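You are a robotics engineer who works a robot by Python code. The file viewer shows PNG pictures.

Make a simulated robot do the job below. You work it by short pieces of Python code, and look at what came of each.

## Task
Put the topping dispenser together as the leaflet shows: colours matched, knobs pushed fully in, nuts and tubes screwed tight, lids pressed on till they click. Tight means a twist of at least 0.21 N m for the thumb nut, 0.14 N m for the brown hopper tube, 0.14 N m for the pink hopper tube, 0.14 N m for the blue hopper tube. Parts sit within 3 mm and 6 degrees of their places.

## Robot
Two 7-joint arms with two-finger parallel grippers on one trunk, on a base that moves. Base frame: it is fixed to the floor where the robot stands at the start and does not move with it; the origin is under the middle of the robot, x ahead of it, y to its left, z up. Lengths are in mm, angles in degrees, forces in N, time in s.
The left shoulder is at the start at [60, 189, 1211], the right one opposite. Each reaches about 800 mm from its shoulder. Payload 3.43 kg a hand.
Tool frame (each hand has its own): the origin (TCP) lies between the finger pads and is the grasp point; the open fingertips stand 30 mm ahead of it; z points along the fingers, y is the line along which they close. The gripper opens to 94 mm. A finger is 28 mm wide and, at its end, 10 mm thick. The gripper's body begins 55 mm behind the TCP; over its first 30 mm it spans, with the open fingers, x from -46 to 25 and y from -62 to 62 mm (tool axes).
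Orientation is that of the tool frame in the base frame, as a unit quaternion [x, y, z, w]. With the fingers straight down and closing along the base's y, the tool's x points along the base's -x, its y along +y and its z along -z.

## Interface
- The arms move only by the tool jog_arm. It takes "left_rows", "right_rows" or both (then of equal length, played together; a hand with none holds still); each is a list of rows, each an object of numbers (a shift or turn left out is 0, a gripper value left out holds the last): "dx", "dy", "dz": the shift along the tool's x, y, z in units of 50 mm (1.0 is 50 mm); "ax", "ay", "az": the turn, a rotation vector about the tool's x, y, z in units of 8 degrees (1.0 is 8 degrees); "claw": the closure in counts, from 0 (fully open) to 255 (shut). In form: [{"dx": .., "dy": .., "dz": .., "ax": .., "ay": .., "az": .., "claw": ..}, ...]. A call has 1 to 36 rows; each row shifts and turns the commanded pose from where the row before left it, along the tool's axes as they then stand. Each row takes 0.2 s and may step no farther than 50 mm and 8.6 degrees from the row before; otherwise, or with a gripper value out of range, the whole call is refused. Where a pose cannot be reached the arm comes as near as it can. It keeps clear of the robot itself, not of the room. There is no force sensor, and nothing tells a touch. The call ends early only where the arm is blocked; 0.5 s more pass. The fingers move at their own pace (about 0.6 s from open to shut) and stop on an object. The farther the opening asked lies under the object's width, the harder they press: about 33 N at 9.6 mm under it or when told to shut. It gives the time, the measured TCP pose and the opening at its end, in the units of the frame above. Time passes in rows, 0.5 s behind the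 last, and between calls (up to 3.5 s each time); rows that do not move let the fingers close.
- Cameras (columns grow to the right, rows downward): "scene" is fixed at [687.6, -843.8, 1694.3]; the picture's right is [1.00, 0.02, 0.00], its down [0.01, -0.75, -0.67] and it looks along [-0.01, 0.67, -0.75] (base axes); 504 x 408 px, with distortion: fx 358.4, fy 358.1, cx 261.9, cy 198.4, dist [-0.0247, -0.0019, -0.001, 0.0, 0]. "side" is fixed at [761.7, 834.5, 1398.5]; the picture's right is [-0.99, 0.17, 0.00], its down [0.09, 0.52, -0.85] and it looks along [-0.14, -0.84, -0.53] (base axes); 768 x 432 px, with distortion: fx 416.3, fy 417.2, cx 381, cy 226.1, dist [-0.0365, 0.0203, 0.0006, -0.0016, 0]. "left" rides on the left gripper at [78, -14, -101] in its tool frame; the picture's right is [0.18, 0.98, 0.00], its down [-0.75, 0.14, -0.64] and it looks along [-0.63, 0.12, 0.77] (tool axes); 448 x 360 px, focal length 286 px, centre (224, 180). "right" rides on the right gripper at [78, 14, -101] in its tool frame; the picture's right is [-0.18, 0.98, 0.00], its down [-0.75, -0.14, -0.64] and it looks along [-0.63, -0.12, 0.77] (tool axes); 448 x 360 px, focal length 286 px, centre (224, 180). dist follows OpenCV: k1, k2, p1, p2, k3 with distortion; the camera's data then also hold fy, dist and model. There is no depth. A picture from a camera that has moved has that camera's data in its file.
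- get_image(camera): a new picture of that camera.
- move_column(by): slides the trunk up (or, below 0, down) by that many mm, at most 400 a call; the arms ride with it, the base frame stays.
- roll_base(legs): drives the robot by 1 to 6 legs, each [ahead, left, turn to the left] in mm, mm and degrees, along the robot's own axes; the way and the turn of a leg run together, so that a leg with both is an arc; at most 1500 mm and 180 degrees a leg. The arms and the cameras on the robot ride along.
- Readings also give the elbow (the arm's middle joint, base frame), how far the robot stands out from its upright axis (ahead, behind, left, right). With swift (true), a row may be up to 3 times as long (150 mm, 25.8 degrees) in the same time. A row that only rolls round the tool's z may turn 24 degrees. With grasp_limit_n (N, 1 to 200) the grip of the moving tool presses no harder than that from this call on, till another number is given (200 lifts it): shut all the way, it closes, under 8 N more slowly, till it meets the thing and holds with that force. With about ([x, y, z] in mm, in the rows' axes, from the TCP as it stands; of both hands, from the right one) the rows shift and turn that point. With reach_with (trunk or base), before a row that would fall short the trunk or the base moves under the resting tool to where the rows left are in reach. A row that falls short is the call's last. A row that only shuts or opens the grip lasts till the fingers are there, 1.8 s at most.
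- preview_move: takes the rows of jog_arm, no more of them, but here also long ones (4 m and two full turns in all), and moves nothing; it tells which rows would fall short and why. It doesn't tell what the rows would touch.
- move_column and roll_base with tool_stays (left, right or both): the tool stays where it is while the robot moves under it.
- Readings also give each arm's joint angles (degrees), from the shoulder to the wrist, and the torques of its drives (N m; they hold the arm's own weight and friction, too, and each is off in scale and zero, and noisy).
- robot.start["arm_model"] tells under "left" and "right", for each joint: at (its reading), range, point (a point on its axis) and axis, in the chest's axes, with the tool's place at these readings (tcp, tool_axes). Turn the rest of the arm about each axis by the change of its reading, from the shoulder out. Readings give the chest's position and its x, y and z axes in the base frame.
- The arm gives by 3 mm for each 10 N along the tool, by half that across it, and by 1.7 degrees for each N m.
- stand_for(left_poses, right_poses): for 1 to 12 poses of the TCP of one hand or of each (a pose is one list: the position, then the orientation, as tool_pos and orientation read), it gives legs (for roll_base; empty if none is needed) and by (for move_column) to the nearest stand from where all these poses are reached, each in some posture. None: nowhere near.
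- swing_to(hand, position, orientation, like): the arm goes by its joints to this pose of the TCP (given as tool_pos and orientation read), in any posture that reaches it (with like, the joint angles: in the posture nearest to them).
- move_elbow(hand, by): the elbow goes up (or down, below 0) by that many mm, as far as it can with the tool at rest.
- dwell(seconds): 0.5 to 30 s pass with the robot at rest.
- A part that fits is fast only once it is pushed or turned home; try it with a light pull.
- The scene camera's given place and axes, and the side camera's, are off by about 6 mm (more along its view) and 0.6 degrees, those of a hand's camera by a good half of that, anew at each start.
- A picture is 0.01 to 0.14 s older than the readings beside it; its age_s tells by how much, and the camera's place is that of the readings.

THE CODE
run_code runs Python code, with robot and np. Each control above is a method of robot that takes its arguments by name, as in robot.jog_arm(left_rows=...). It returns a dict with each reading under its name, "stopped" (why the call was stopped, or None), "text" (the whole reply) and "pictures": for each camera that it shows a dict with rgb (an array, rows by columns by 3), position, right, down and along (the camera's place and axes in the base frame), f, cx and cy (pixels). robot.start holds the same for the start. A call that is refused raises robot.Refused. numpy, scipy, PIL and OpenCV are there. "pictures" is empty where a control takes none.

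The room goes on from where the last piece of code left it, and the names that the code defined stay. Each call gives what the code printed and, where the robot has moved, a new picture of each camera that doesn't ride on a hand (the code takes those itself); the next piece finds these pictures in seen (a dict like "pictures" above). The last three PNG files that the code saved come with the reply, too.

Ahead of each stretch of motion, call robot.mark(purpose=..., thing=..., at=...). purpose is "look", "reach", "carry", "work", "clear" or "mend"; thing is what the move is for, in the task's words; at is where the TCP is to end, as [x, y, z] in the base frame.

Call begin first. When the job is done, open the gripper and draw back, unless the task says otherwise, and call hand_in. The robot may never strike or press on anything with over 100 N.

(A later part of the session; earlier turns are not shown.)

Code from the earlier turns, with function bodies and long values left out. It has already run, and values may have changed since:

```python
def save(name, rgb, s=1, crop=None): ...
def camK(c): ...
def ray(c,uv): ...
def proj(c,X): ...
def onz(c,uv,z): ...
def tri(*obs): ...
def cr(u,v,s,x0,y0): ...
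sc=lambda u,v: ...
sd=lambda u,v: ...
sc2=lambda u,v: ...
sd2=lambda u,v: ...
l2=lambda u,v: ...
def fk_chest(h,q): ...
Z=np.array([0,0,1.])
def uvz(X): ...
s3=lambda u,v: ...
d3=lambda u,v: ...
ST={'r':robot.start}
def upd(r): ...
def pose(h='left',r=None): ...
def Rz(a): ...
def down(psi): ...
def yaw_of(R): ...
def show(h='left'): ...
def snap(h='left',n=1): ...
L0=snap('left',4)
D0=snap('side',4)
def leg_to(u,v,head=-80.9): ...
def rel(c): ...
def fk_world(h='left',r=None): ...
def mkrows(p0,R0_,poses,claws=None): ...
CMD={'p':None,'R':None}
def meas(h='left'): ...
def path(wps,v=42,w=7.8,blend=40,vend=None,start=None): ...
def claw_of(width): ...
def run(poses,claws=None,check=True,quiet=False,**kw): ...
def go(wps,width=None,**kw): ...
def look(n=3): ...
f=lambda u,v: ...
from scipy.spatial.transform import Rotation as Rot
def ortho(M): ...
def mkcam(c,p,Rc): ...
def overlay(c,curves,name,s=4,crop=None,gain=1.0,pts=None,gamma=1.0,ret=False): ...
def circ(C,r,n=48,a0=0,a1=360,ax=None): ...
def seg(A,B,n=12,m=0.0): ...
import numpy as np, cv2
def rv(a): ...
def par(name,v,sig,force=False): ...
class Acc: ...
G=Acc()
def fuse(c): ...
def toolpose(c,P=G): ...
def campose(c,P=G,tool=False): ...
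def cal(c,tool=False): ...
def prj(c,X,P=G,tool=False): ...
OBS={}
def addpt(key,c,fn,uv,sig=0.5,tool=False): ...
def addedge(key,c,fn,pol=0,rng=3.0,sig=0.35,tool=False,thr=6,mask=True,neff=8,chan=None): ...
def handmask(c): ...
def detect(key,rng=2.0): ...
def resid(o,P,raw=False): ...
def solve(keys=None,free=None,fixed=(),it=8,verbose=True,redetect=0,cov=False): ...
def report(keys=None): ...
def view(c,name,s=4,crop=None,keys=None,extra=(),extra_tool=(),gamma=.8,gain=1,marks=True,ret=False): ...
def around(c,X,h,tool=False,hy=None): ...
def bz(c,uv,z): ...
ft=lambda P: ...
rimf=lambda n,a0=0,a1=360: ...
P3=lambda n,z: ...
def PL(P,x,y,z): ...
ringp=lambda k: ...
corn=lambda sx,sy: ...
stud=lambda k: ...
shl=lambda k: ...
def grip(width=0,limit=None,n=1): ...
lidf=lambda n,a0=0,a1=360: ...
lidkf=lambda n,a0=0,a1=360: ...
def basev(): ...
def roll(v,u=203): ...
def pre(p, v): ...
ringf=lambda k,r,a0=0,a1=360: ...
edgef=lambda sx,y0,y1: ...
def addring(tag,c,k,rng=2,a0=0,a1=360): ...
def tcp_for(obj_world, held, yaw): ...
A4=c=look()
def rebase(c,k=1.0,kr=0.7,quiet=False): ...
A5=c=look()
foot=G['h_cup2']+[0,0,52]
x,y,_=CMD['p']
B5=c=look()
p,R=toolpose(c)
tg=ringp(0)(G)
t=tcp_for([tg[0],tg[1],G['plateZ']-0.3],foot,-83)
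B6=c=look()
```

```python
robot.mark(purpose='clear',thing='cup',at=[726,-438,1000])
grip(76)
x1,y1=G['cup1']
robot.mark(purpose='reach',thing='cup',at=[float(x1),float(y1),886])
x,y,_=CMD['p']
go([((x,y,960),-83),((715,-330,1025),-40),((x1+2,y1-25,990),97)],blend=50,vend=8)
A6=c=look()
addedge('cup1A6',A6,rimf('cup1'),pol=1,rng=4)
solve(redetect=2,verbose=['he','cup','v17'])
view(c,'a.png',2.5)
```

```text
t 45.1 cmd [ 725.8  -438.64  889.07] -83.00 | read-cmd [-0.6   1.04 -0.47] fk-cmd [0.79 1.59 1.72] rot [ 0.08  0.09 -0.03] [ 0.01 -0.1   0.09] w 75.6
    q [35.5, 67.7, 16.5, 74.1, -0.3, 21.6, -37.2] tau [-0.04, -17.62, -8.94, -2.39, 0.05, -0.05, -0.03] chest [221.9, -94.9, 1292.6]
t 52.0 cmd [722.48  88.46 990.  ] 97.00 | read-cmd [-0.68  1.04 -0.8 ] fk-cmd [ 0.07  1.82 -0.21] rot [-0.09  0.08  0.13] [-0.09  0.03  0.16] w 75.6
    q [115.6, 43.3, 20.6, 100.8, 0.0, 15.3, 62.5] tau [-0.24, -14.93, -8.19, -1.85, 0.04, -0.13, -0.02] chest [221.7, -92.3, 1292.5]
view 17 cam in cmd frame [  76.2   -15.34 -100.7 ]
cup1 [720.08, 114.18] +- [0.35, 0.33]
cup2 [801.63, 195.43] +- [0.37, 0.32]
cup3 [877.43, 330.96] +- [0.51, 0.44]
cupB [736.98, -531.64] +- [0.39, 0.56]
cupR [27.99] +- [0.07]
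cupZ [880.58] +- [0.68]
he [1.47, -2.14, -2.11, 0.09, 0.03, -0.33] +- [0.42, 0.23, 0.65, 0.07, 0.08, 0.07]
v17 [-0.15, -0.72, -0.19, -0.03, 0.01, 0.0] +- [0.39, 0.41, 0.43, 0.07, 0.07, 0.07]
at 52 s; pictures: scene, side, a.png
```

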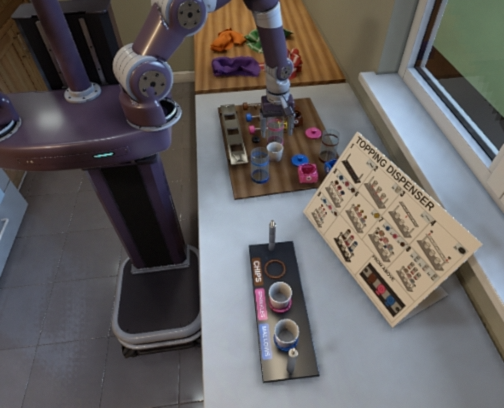

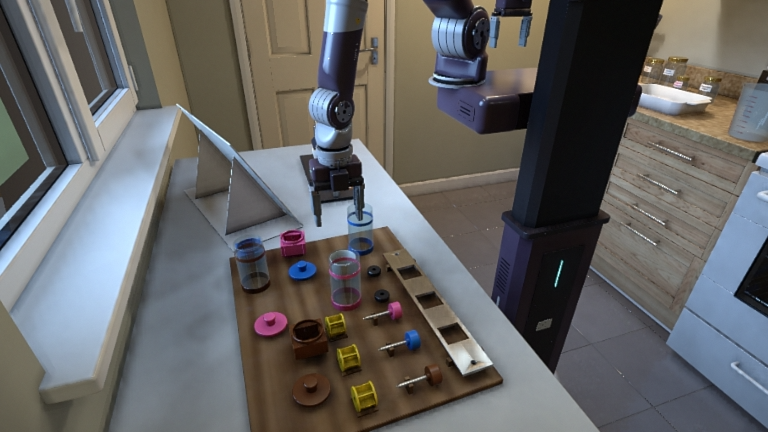

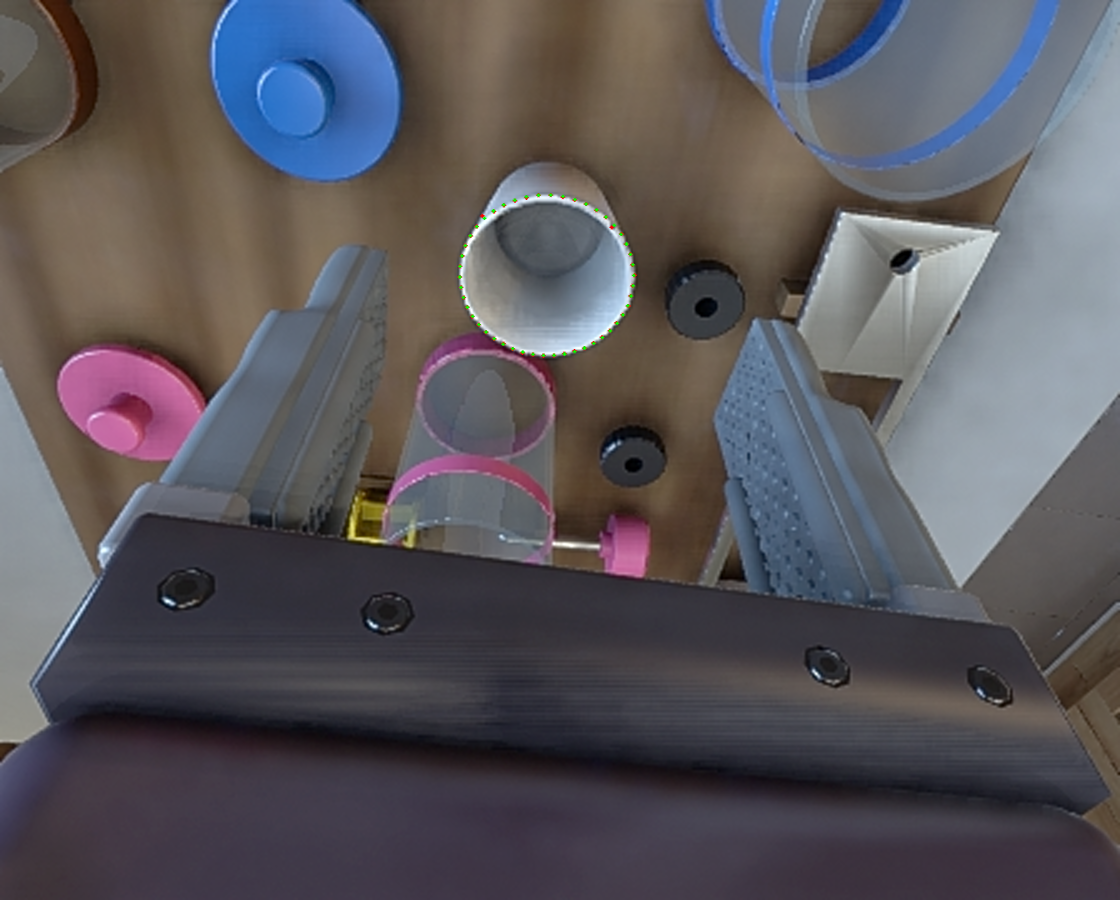

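```python
rebase(A6,.6,.5)
x,y=G['cup1']
go([((x,y,940),97),((x,y,887.5),97)],blend=20,v=35)
grip(0,15)
A7=c=look()
par('h_cup1',[0,0,7],[3,.25,3])
addedge('hcup1',A7,lambda P:circ(P['h_cup1'],P['cupR'],60),pol=-1,rng=4,tool=True)
solve(['hcup1'],free=['h_cup1'],redetect=2)
view(c,'a.png',2.5)
assert 50<ST['r']['left_gripper_width']<57
OBS['con_cup1']=dict(kind='con',fn=lambda P:(lambda p,R:(p+R@P['h_cup1'])[2]-P['cupZ'])(*toolpose(A7,P)),sig=.2)
foot=G['h_cup1']+[0,0,52]
tg=ringp(1)(G); t=tcp_for([tg[0],tg[1],G['plateZ']+21],foot,97)
robot.mark(purpose='carry',thing='cup',at=[float(t[0]),float(t[1]),889])
x,y,_=CMD['p']
go([((x,y,1010),97),((712,-60,1040),97),(PL(G,0,165+32,1040),97)],blend=50,vend=8)
B7=c=look()
view(c,'b.png',6,(130,0,330,130),extra=[circ(stud(1)(G),3,16),circ(shl(1)(G),8,24)])
```

```text
rebase [-0.03  0.78 -0.82] [-0.09  0.11  0.14]
t 53.7 cmd [720.08 114.18 887.5 ] 97.00 | read-cmd [-1.28  0.52 -0.6 ] fk-cmd [-0.18  2.   -0.01] rot [-0.09  0.08  0.22] [-0.18  0.11  0.16] w 75.6
    q [119.0, 61.5, 21.8, 86.1, 0.1, 10.7, 59.0] tau [-0.12, -16.39, -7.92, -1.42, 0.06, -0.13, -0.02] chest [221.8, -92.0, 1292.5]
t 55.2 cmd [720.08 114.18 887.5 ] 97.00 | read-cmd [-1.78  0.32 -0.7 ] fk-cmd [-0.75  1.7  -0.24] rot [0.   0.   0.22] [-0.08  0.04  0.17] w 55.0
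    q [119.0, 61.5, 21.8, 86.3, -0.1, 10.4, 59.2] tau [0.31, -15.46, -8.34, -1.83, 0.08, 0.03, -0.01] chest [221.7, -92.1, 1292.5]
view 18 cam in cmd frame [  75.61  -15.32 -100.9 ]
h_cup1 [0.36, 0.05, 6.74] +- [0.2, 0.12, 0.29]
t 59.3 cmd [ 701.95 -241.32 1040.  ] 97.00 | read-cmd [-0.55 -0.38 -0.6 ] fk-cmd [-1.02 -0.45 -0.49] rot [-0.09  0.08  0.22] [-0.04  0.03  0.26] w 55.1
    q [58.4, 26.8, 26.0, 115.3, 0.0, 11.9, 119.8] tau [0.53, -11.41, -7.91, -1.9, 0.04, -0.04, -0.08] chest [220.5, -95.0, 1291.7]
view 19 cam in cmd frame [  78.58  -15.69 -100.5 ]
at 59 s; pictures: scene, side, a.png, b.png
```

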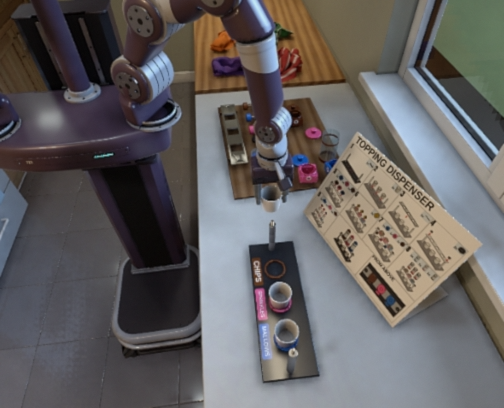

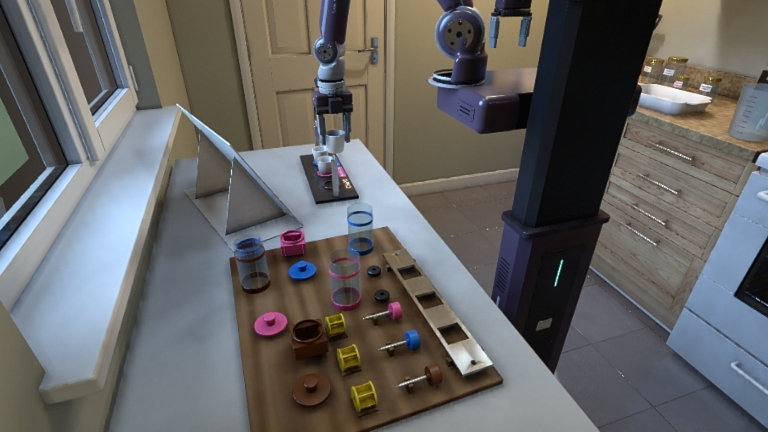

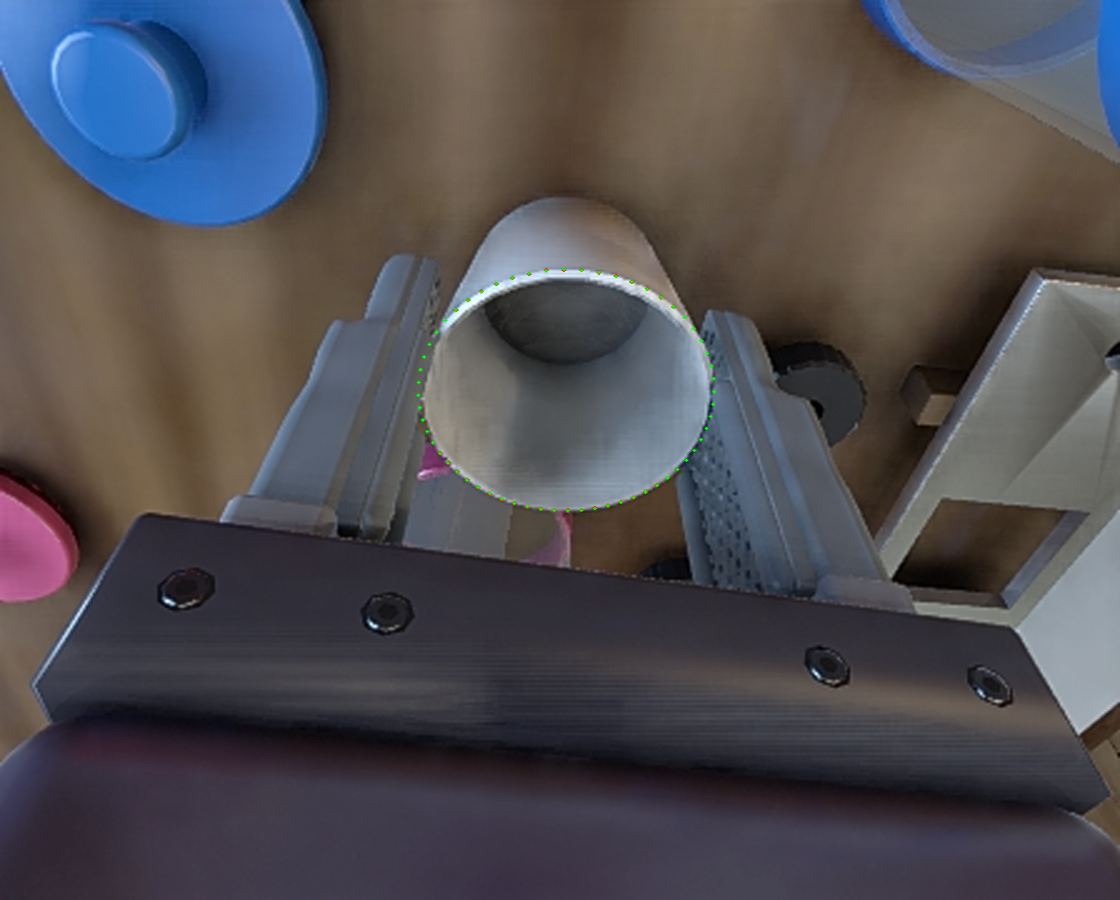

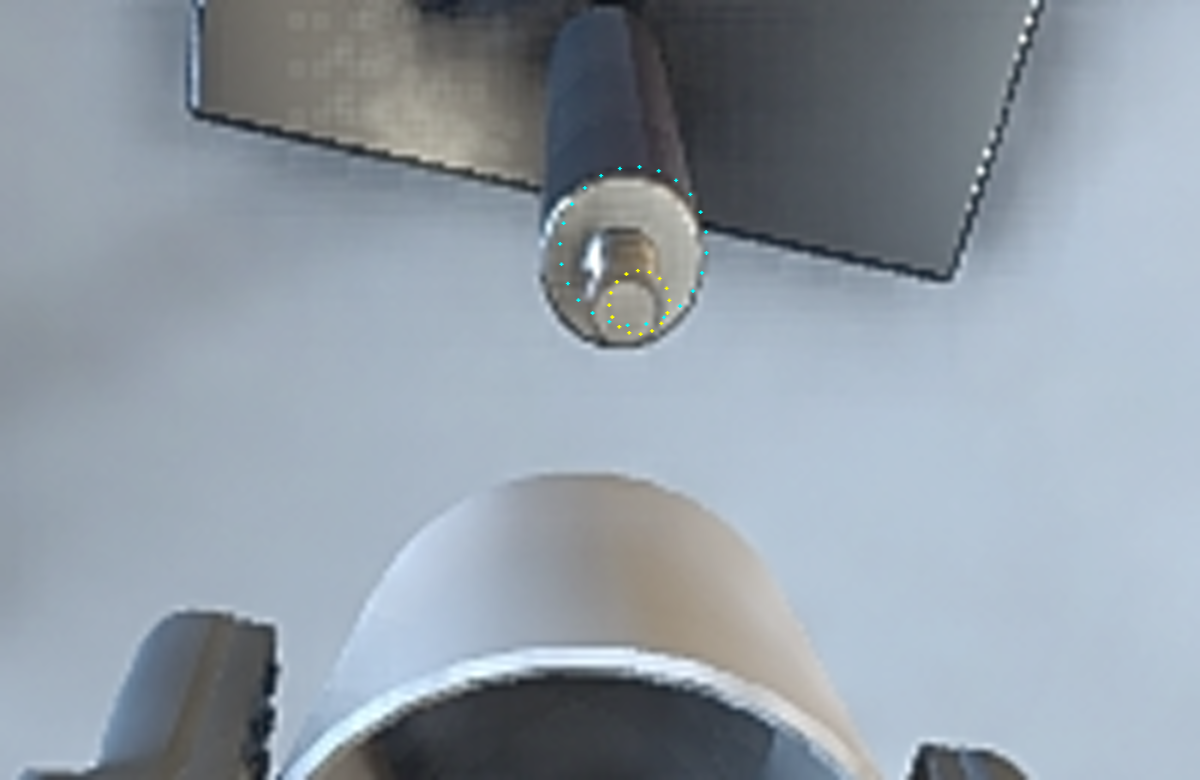

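```python
par('postR',8.7,1); par('studR',3.4,.5)
g6=lambda u,v:cr(u,v,6,130,0)
addpt('pl_B7stud',B7,stud(1),g6(629,310),.4); addpt('pl_B7sh',B7,shl(1),g6(622,261),.4)
addpt('pl_B7c1',B7,corn(1,1),g6(188,116),.5); addpt('pl_B7c2',B7,corn(-1,1),g6(953,282),.5)
solve(verbose=['he','plate','post','stud','sh','v19'])
shf=lambda k,a0=0,a1=360:(lambda P:circ(shl(k)(P),P['postR'],32,a0,a1))
rebase(B7,.5,.5)
tg=ringp(1)(G); t=tcp_for([tg[0],tg[1],G['plateZ']+21],foot,97)
go([((t[0],t[1],1040),97),(t,97)],blend=25,vend=6)
B8=c=look()
addring('B8',B8,1,2.5,200,355)
solve(redetect=1,verbose=['he','plate','ring','v20','h_','pitch'])
p,R=toolpose(c); print('foot-ring',p+R@foot-ringp(1)(G), p-c['cp'])
view(c,'a.png',4,(100,0,360,240),extra_tool=[circ(foot,21.5),circ(G['h_cup1'],G['cupR'])])
```

```text
he [1.58, -2.22, -2.4, 0.05, 0.06, -0.32] +- [0.37, 0.21, 0.58, 0.06, 0.08, 0.07]
plate [725.86, -436.54, 6.9] +- [0.26, 0.36, 0.08]
plateD [184.32, 64.52] +- [0.47, 0.29]
plateZ [830.49] +- [0.95]
postY [164.97] +- [0.49]
shZ [941.85] +- [1.17]
studZ [961.09] +- [1.11]
v19 [-0.37, -0.4, -0.13, -0.03, 0.01, -0.01] +- [0.37, 0.43, 0.49, 0.07, 0.06, 0.07]
rebase [-0.2  -0.84 -0.79] [-0.07  0.11  0.2 ]
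t 61.7 cmd [ 714.45 -341.71  910.23] 97.00 | read-cmd [ 1.05  0.61 -1.23] fk-cmd [-0.14  1.3  -1.86] rot [0.08 0.09 0.22] [-0.    0.05  0.16] w 54.9
    q [44.9, 54.4, 26.3, 90.1, 0.0, 9.2, 133.2] tau [0.02, -15.72, -7.83, -1.34, -0.01, -0.13, -0.02] chest [220.9, -95.1, 1291.0]
view 20 cam in cmd frame [ 75.35 -16.39 -98.27]
h_cup1 [0.53, 0.08, 6.51] +- [0.34, 0.15, 0.62]
h_cup2 [2.01, 0.11, 6.68] +- [0.33, 0.15, 0.62]
h_cup3 [-0.25, 0.01, 5.11] +- [0.33, 0.15, 0.62]
he [1.63, -2.22, -2.45, 0.03, 0.06, -0.32] +- [0.34, 0.21, 0.56, 0.06, 0.08, 0.07]
pitch [95.2] +- [0.22]
plate [726.08, -436.36, 6.88] +- [0.23, 0.26, 0.08]
plateD [184.23, 64.5] +- [0.44, 0.29]
plateZ [830.66] +- [0.88]
ringRi [24.01] +- [0.08]
ringRo [28.84] +- [0.1]
ringZ [837.83] +- [0.8]
v20 [-0.88, -0.36, -0.15, -0.01, 0.02, -0.0] +- [0.29, 0.4, 0.47, 0.07, 0.07, 0.07]
foot-ring [-0.11  1.14 11.48] [ 0.25  1.33 -2.19]
at 62 s; pictures: scene, side, a.png
```

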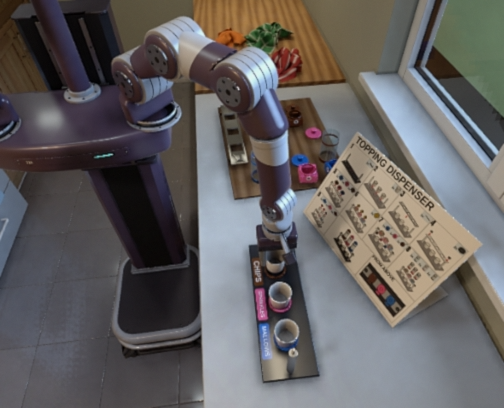

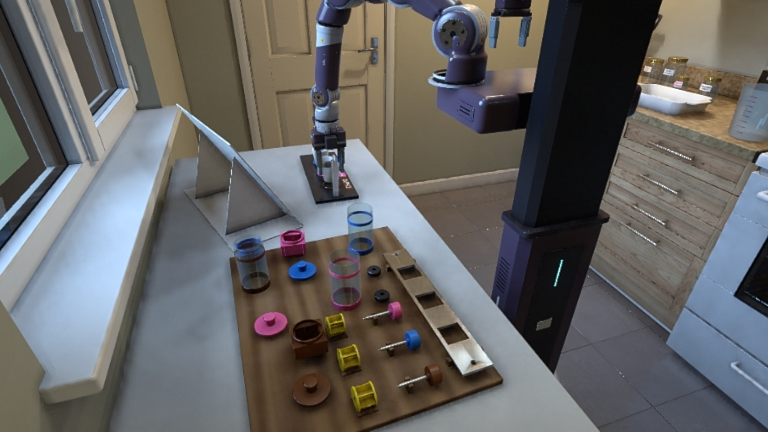

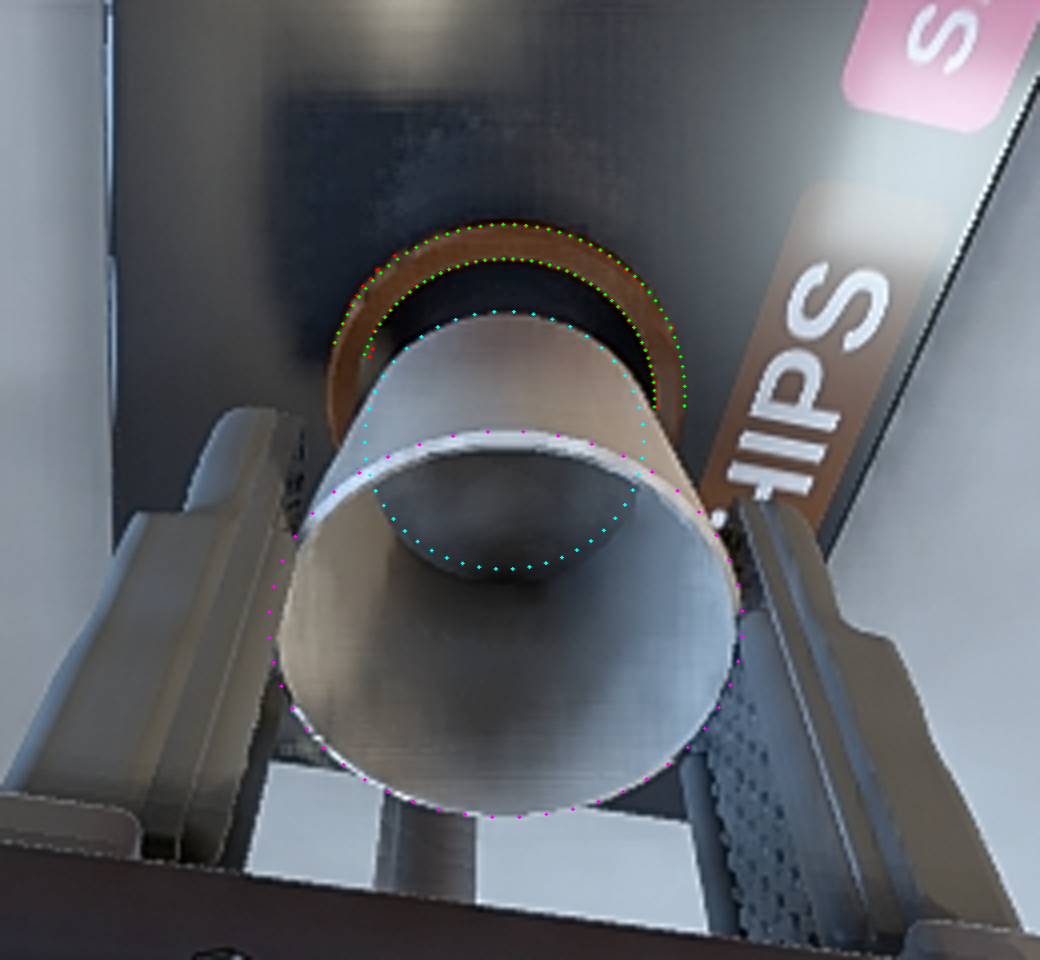

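```python
rebase(B8,.8,.5)
foot=G['h_cup1']+[0,0,G['cupZ']-G['trayZ']]
tg=ringp(1)(G); t=tcp_for([tg[0],tg[1],G['plateZ']-0.3],foot,97)
go([(t+[0,0,12],97),(t,97)],v=15,blend=4)
B9=c=look()
view(c,'a.png',4,(100,0,360,240),extra=[ringf(1,'ringRo')(G),ringf(1,'ringRi')(G)],extra_tool=[circ(G['h_cup1'],G['cupR'])])
robot.mark(purpose='clear',thing='cup',at=[715,-335,1020])
grip(76)
x,y,_=CMD['p']
go([((x,y,1020),97)],vend=10)
B10=c=look()
view(c,'b.png',4,(100,0,360,240),extra=[ringf(1,'ringRo')(G),circ([*ringp(1)(G)[:2],G['plateZ']+52],G['cupR']),shf(1)(G),circ(stud(1)(G),3.4,16)])
```

```text
rebase [ 0.25  1.33 -2.19] [0.05 0.13 0.15]
t 62.7 cmd [ 714.69 -341.3   889.16] 97.00 | read-cmd [-1.59  0.6  -0.36] fk-cmd [-0.28 -0.28  0.22] rot [ 0.18 -0.31 -0.27] [ 0.05 -0.38 -0.31] w 54.9
    q [44.6, 57.7, 26.6, 87.5, -2.2, 7.9, 135.2] tau [-0.24, -15.44, -7.76, -1.55, 0.01, -0.13, 0.01] chest [220.9, -95.1, 1291.0]
view 21 cam in cmd frame [  77.49  -14.07 -100.64]
t 63.3 cmd [ 714.69 -341.3   889.16] 97.00 | read-cmd [-0.59 -1.6  -1.26] fk-cmd [-0.73 -0.77 -0.4 ] rot [ 0.26 -0.23 -0.27] [ 0.18 -0.23 -0.31] w 75.4
    q [44.5, 57.9, 26.5, 87.3, -2.2, 8.2, 135.3] tau [0.08, -15.68, -7.88, -1.37, 0.1, -0.09, -0.07] chest [220.8, -95.1, 1291.0]
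t 64.9 cmd [ 714.69 -341.3  1020.  ] 97.00 | read-cmd [-1.79 -0.3  -0.2 ] fk-cmd [-2.44  0.54  0.08] rot [ 0.18 -0.31 -0.27] [ 0.09 -0.3  -0.29] w 75.4
    q [44.5, 35.8, 23.9, 101.6, -0.9, 18.5, 134.0] tau [-0.06, -13.31, -8.79, -2.54, 0.04, -0.02, -0.04] chest [220.5, -94.8, 1291.0]
view 22 cam in cmd frame [  76.31  -13.51 -101.9 ]
at 65 s; pictures: scene, side, a.png, b.png
```

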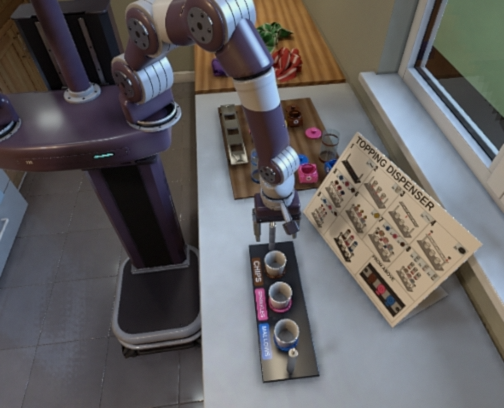

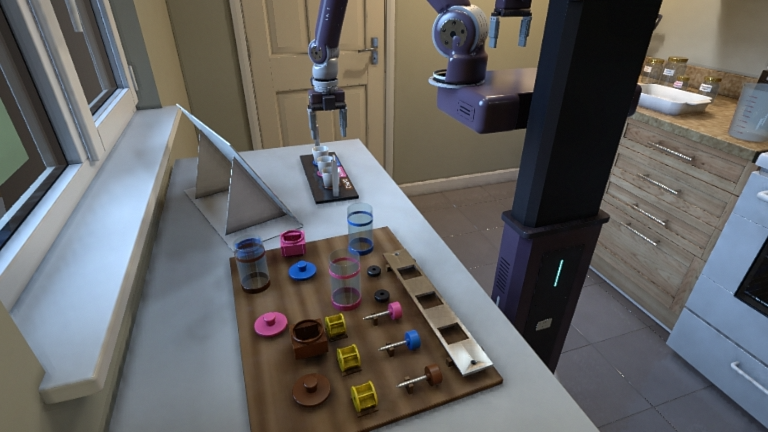

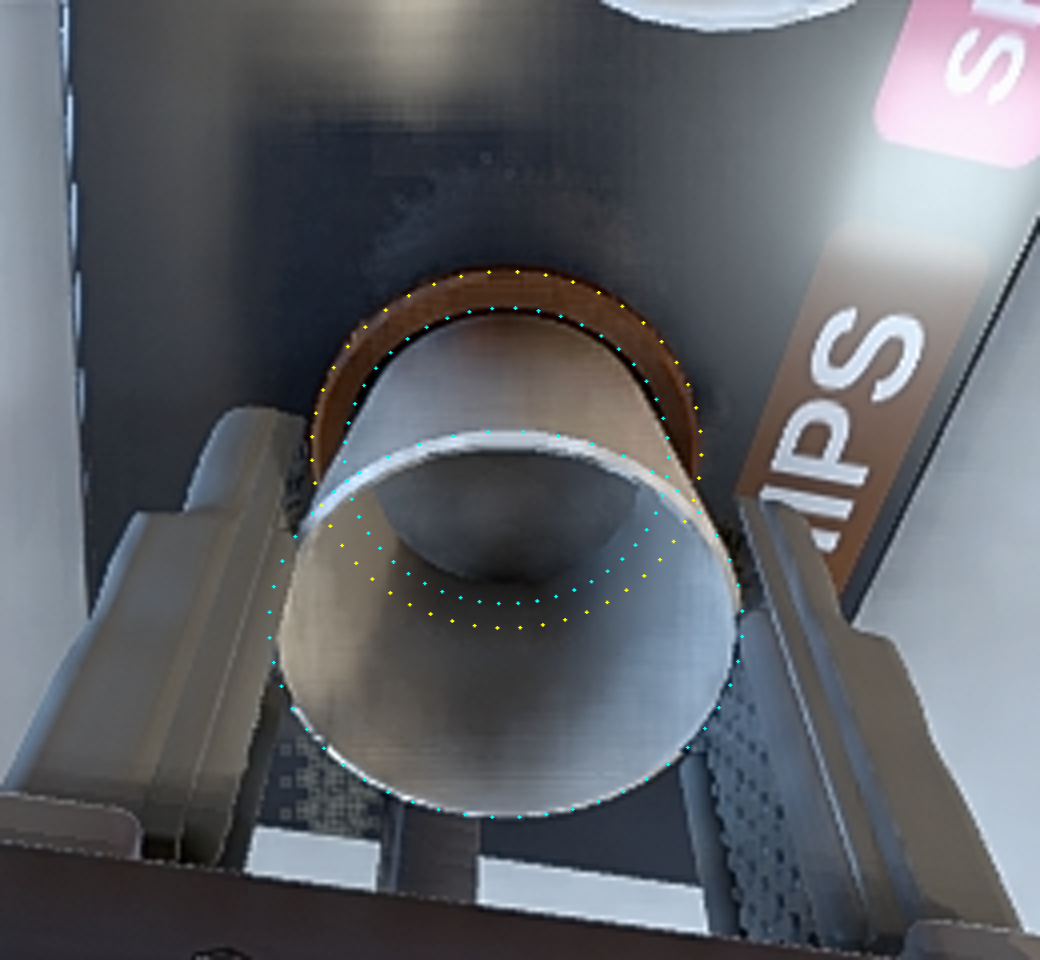

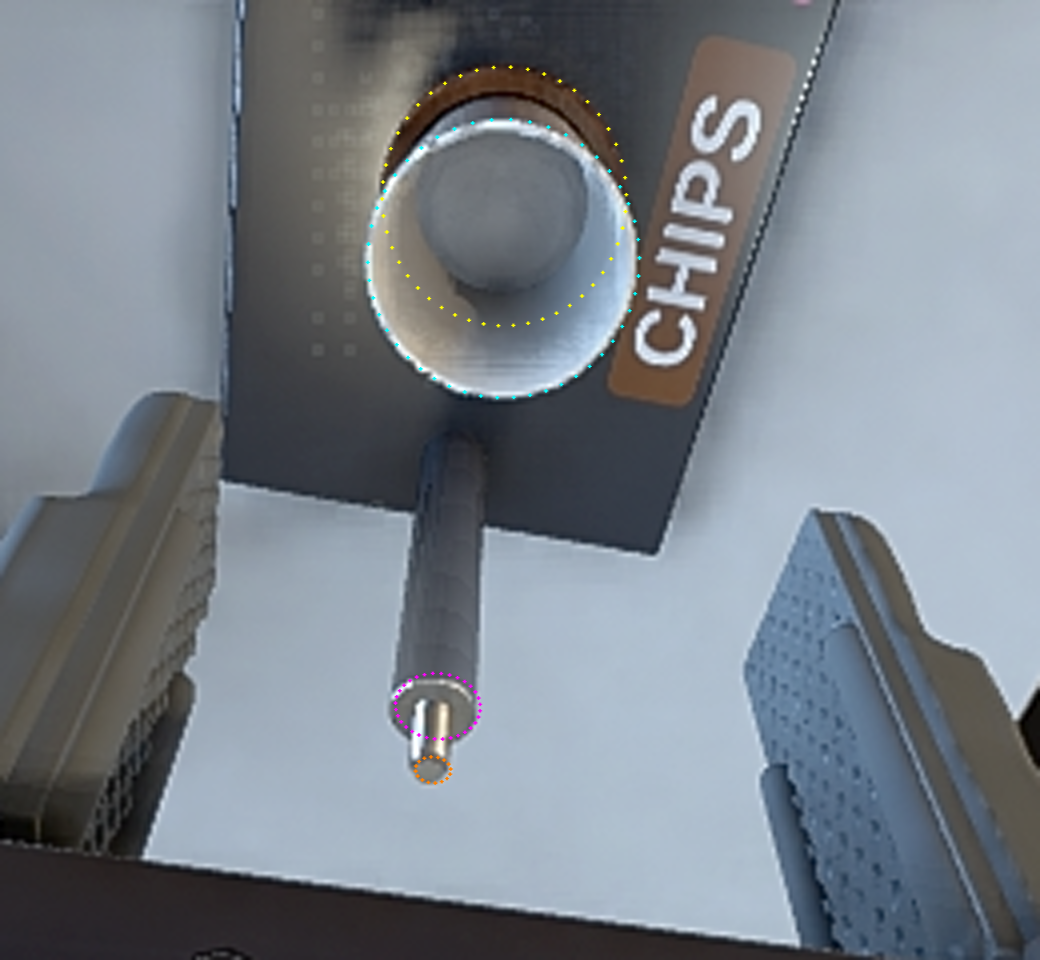

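```python
g4=lambda u,v:cr(u,v,4,100,0)
addpt('pl_B10stud',B10,stud(1),g4(430.5,770),.4); addpt('pl_B10sh',B10,shl(1),g4(434,711),.4); addpt('pl_B10c',B10,corn(-1,1),g4(657,555),.5)
par('cupC',ringp(1)(G)[:2],3)
addedge('cupC_B10',B10,lambda P:circ([*P['cupC'],P['plateZ']+P['cupZ']-P['trayZ']],P['cupR']),pol=1,rng=2)
solve(redetect=1,verbose=['he','plate','post','stud','sh','cupC'])
print(G['cupC']-ringp(1)(G)[:2])
h6=lambda u,v:cr(u,v,6,130,85)
print(tri((cal(A6),f(905,261)),(cal(D0),sd(708,257))), tri((cal(L0),h6(1012,181)),(cal(D0),sd(1015,688))), tri((cal(A6),f(840,211)),(cal(A7),f(1039,274))))
view(A6,'a.png',9,(300,70,420,200),marks=False)
view(A7,'b.png',8,(335,95,448,265),marks=False)
view(L0,'c.png',5,(70,80,330,145),marks=False)
```

```text
cupC [714.91, -342.11] +- [0.35, 0.48]
he [1.62, -2.24, -2.47, 0.02, 0.07, -0.32] +- [0.34, 0.2, 0.55, 0.06, 0.08, 0.07]
plate [726.12, -436.28, 6.86] +- [0.22, 0.25, 0.07]
plateD [184.32, 64.47] +- [0.44, 0.28]
plateZ [830.81] +- [0.85]
postY [164.9] +- [0.44]
shZ [942.66] +- [0.91]
studZ [961.04] +- [0.86]
[ 0.17 -0.33]
(array([594.64,  80.7 , 850.97]), [0.5, 0.2]) (array([530.47, 404.41, 851.  ]), [0.1, 0.1]) (array([626.34,  72.41, 848.58]), [0.2, 0.3])
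at 65 s; pictures: a.png, b.png, c.png
```

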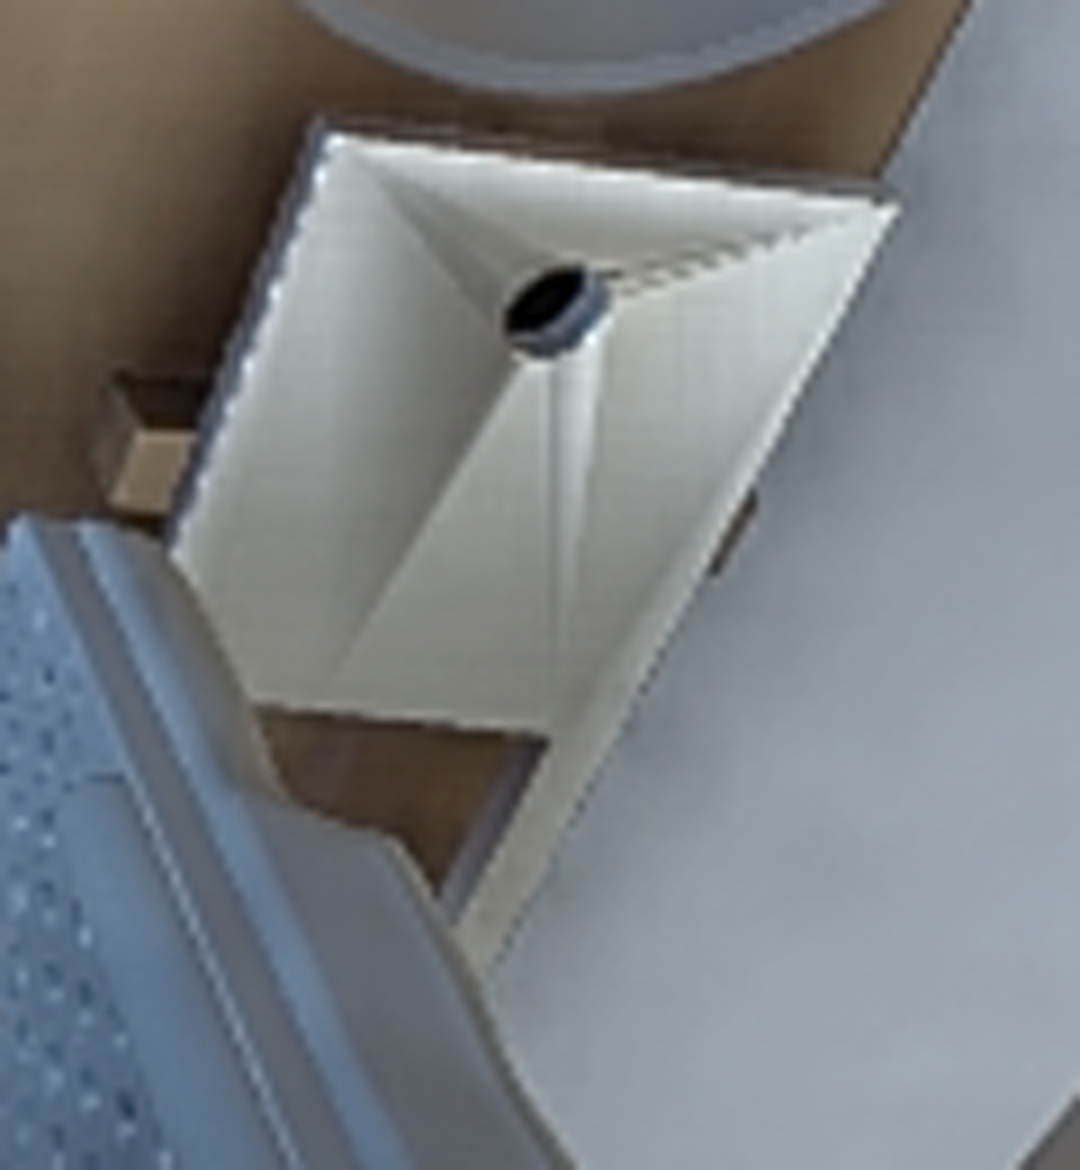

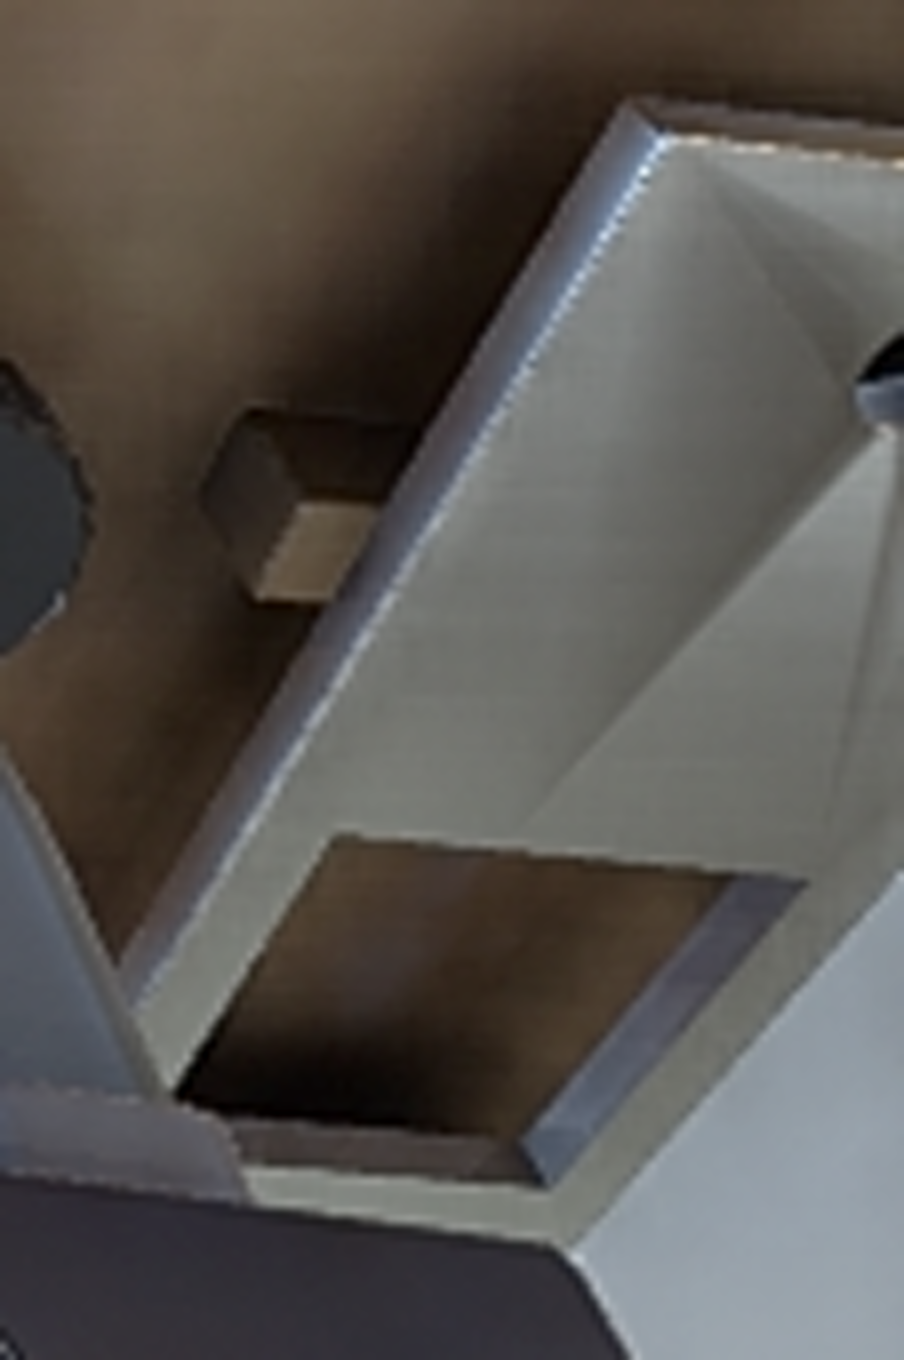

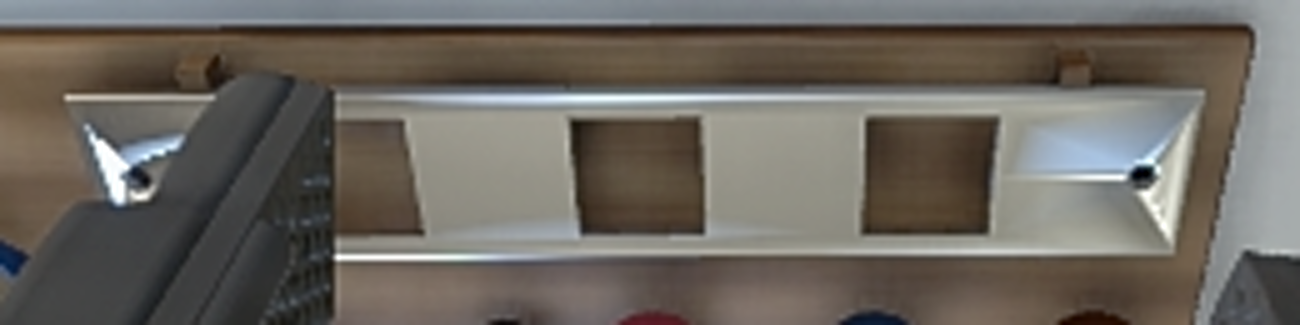

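```python
par('br0',[562.5,242.5,11.2],[5,5,2]); par('brZ',850,4); par('brD',[180,28],3); par('brS',[21,21],2); par('brHR',5,1); par('brT',6,1.5)
def frame2(a,z):
    c_,s_=np.cos(np.radians(a[2])),np.sin(np.radians(a[2]))
    return lambda x,y,dz=0:np.array([a[0]+c_*x-s_*y,a[1]+s_*x+c_*y,z+dz])
BR0=lambda P:frame2(P['br0'],P['brZ'])
def bridge_curves(F):
    cs={}
    for sx in(-1,1):
        for j,(y0,y1) in enumerate(((-175,-60),(-60,60),(60,175))):
            cs['side%+d_%d'%(sx,j)]=(lambda P,sx=sx,y0=y0,y1=y1:seg(F(P)(sx*P['brD'][1],y0 if sx>0 else y1),F(P)(sx*P['brD'][1],y1 if sx>0 else y0),24),1)
    for sy in(-1,1):
        cs['end%+d'%sy]=(lambda P,sy=sy:seg(F(P)(sy*25,sy*P['brD'][0]),F(P)(-sy*25,sy*P['brD'][0]),14),1)
        cs['hole%+d'%sy]=(lambda P,sy=sy:circ(F(P)(0,sy*P['postY']),P['brHR'],20) if F(P)(0,0,1)[2]>F(P)(0,0,0)[2] else circ(F(P)(0,sy*P['postY']),P['brHR'],20)[::-1],-1)
    for k in(-1,0,1):
        for j,(a,b) in enumerate((((1,-1),(1,1)),((1,1),(-1,1)),((-1,1),(-1,-1)),((-1,-1),(1,-1)))):
            cs['sq%+d_%d'%(k,j)]=(lambda P,k=k,a=a,b=b:seg(F(P)(a[0]*P['brS'][0],k*P['pitch']+a[1]*P['brS'][1]),F(P)(b[0]*P['brS'][0],k*P['pitch']+b[1]*P['brS'][1]),12,.1),-1)
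    return cs
bc=bridge_curves(BR0)
bp=lambda F,sx,sy:(lambda P:F(P)(sx*P['brD'][1],sy*P['brD'][0]))
bs=lambda F,k,sx,sy,dz=0:(lambda P:F(P)(sx*P['brS'][0],k*P['pitch']+sy*P['brS'][1],dz*P['brT']))
bh=lambda F,sy:(lambda P:F(P)(0,sy*P['postY']))
a9=lambda u,v:cr(u,v,9,300,70); a8=lambda u,v:cr(u,v,8,335,95); a5=lambda u,v:cr(u,v,5,70,80)
addpt('br_A6h',A6,bh(BR0,-1),a9(557,311),.3); addpt('br_A6c1',A6,bp(BR0,1,-1),a9(331,130),.5); addpt('br_A6c2',A6,bp(BR0,-1,-1),a9(903,204),.5); addpt('br_A6s',A6,bs(BR0,-1,-1,-1),a9(550,738),.5)
addpt('br_A7c1',A7,bp(BR0,1,-1),a8(661,134),.5); addpt('br_A7c1b',A7,lambda P:bp(BR0,1,-1)(P)-Z*P['brT'],a8(630,97),.5)
addpt('br_A7s1',A7,bs(BR0,-1,1,-1),a8(332,832),.5); addpt('br_A7s2',A7,bs(BR0,-1,-1,-1),a8(811,881),.5); addpt('br_A7s3',A7,bs(BR0,-1,-1,1),a8(547,1187),.5); addpt('br_A7s3b',A7,bs(BR0,-1,-1,1,-1),a8(520,1140),.5)
addpt('br_L0h',L0,bh(BR0,1),h6(1012,181),.4); addpt('br_L0c1',L0,bp(BR0,-1,1),h6(1087,77),.5); addpt('br_L0c2',L0,bp(BR0,1,1),h6(1050,276),.5); addpt('br_L0c3',L0,bp(BR0,-1,-1),a5(63,96),.5)
addpt('br_Dh1',D0,bh(BR0,-1),sd(708,257),.5); addpt('br_Dh2',D0,bh(BR0,1),sd(1015,688),.5)
solve(verbose=['he','br'])
for k in bc:
    if k.startswith('sq'): addedge('br_L0'+k,L0,bc[k][0],pol=bc[k][1],rng=1.5,neff=3)
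solve(redetect=1,verbose=['he','br','pitch','postY']); report(['br_'])
view(L0,'c.png',5,(70,80,330,145),extra=[v[0](G) for v in bc.values()],marks=False)
view(A6,'a.png',9,(300,70,420,200),extra=[v[0](G) for v in bc.values()],marks=False)
```

```text
br0 [562.91, 242.93, 11.23] +- [0.46, 0.44, 0.12]
brD [179.99, 29.04] +- [0.29, 0.23]
brS [21.36, 21.23] +- [0.23, 0.23]
brT [5.35] +- [0.37]
brZ [850.78] +- [0.74]
he [1.68, -2.25, -2.49, 0.02, 0.06, -0.32] +- [0.32, 0.19, 0.54, 0.06, 0.07, 0.06]
br0 [562.87, 242.76, 11.27] +- [0.43, 0.4, 0.1]
brD [179.9, 29.04] +- [0.28, 0.23]
brS [21.13, 21.2] +- [0.13, 0.13]
brT [5.3] +- [0.36]
brZ [850.82] +- [0.68]
he [1.7, -2.23, -2.53, 0.03, 0.06, -0.32] +- [0.32, 0.19, 0.54, 0.06, 0.07, 0.06]
pitch [94.96] +- [0.15]
postY [165.03] +- [0.28]
br_A6h [-0.1, 0.1]
br_A6c1 [0.2, 0.4]
br_A6c2 [0.2, -0.1]
br_A6s [0.1, -0.4]
br_A7c1 [0.5, -0.2]
br_A7c1b [-0.7, -0.0]
br_A7s1 [0.5, 0.3]
br_A7s2 [-0.8, -0.4]
br_A7s3 [0.1, -0.2]
br_A7s3b [0.3, 0.3]
br_L0h [-0.0, 0.0]
br_L0c1 [-0.1, 0.4]
br_L0c2 [-0.4, -0.2]
br_L0c3 [-0.2, 0.0]
br_Dh1 [-0.3, 0.2]
br_Dh2 [0.1, 0.1]
br_L0sq-1_0 n=7 mean -0.13 rms 0.15
br_L0sq-1_1 n=12 mean 0.05 rms 0.09
br_L0sq-1_2 n=4 mean -0.16 rms 0.16
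br_L0sq-1_3 n=0 mean 0.00 rms 0.00
br_L0sq+0_0 n=12 mean -0.17 rms 0.17
br_L0sq+0_1 n=12 mean 0.06 rms 0.13
br_L0sq+0_2 n=12 mean -0.12 rms 0.18
br_L0sq+0_3 n=12 mean 0.02 rms 0.12
br_L0sq+1_0 n=12 mean 0.12 rms 0.12
br_L0sq+1_1 n=12 mean -0.21 rms 0.24
br_L0sq+1_2 n=12 mean 0.10 rms 0.11
br_L0sq+1_3 n=12 mean 0.06 rms 0.17
at 65 s; pictures: c.png, a.png
```

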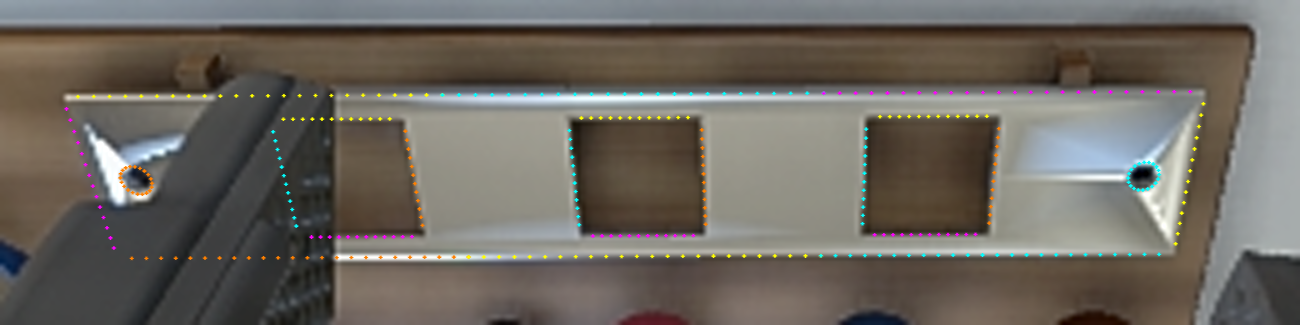

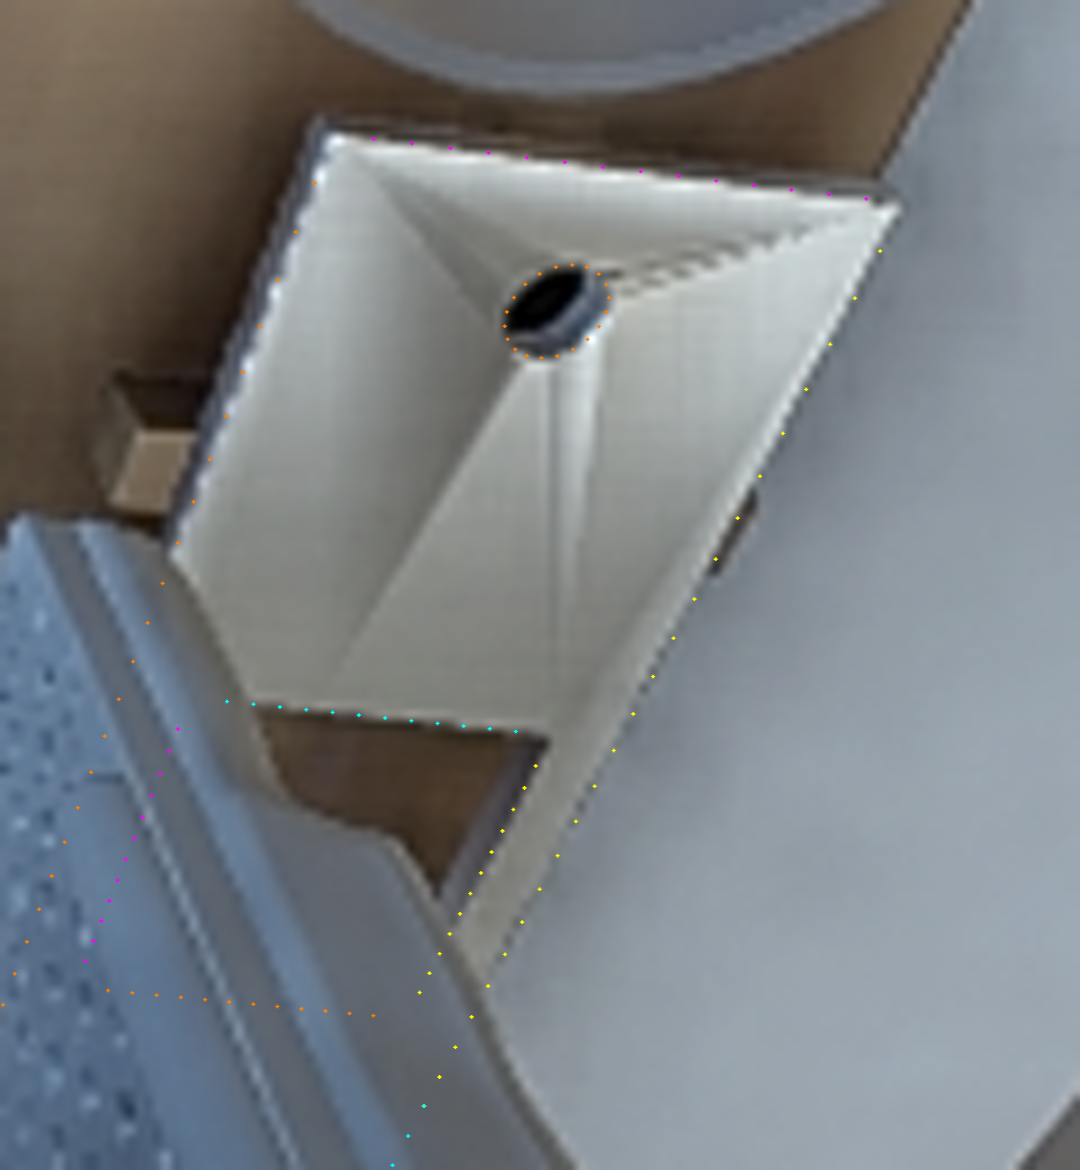

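```python
a=G['br0']; yb=a[2]+90
robot.mark(purpose='reach',thing='bridge',at=[float(a[0]),float(a[1]),866])
rebase(B10,.5,.5)
roll(25,135)
go([((585,40,1020),yb),(BR0(G)(0,-25,110),yb)],width=74,blend=80,vend=8)
A8=c=look()
view(c,'a.png',2.5,extra=[v[0](G) for v in bc.values()])
```

```text
rebase [-1.29  0.48  0.23] [ 0.15 -0.26 -0.3 ]
t 66.6 rolled [-155.2, -66.6, 0.1] base uv [132.85  29.56] -81.0 cmd [ 624.31 -199.03 1020.11] 96.85 zread 1019.8 1019.2290308766062 w 75.4
t 70.7 cmd [567.76 218.24 960.82] 101.27 | read-cmd [0.14 2.26 1.08] fk-cmd [-0.37  3.18  1.14] rot [ 0.02 -0.16 -0.23] [-0.04 -0.28 -0.22] w 74.4
    q [120.5, 50.4, 11.2, 118.5, -22.6, -0.4, 84.0] tau [0.05, -13.76, -6.92, -0.85, 0.06, -0.11, -0.04] chest [130.2, 50.2, 1291.4]
view 23 cam in cmd frame [  75.05  -15.17 -103.68]
at 71 s; pictures: scene, side, a.png
```

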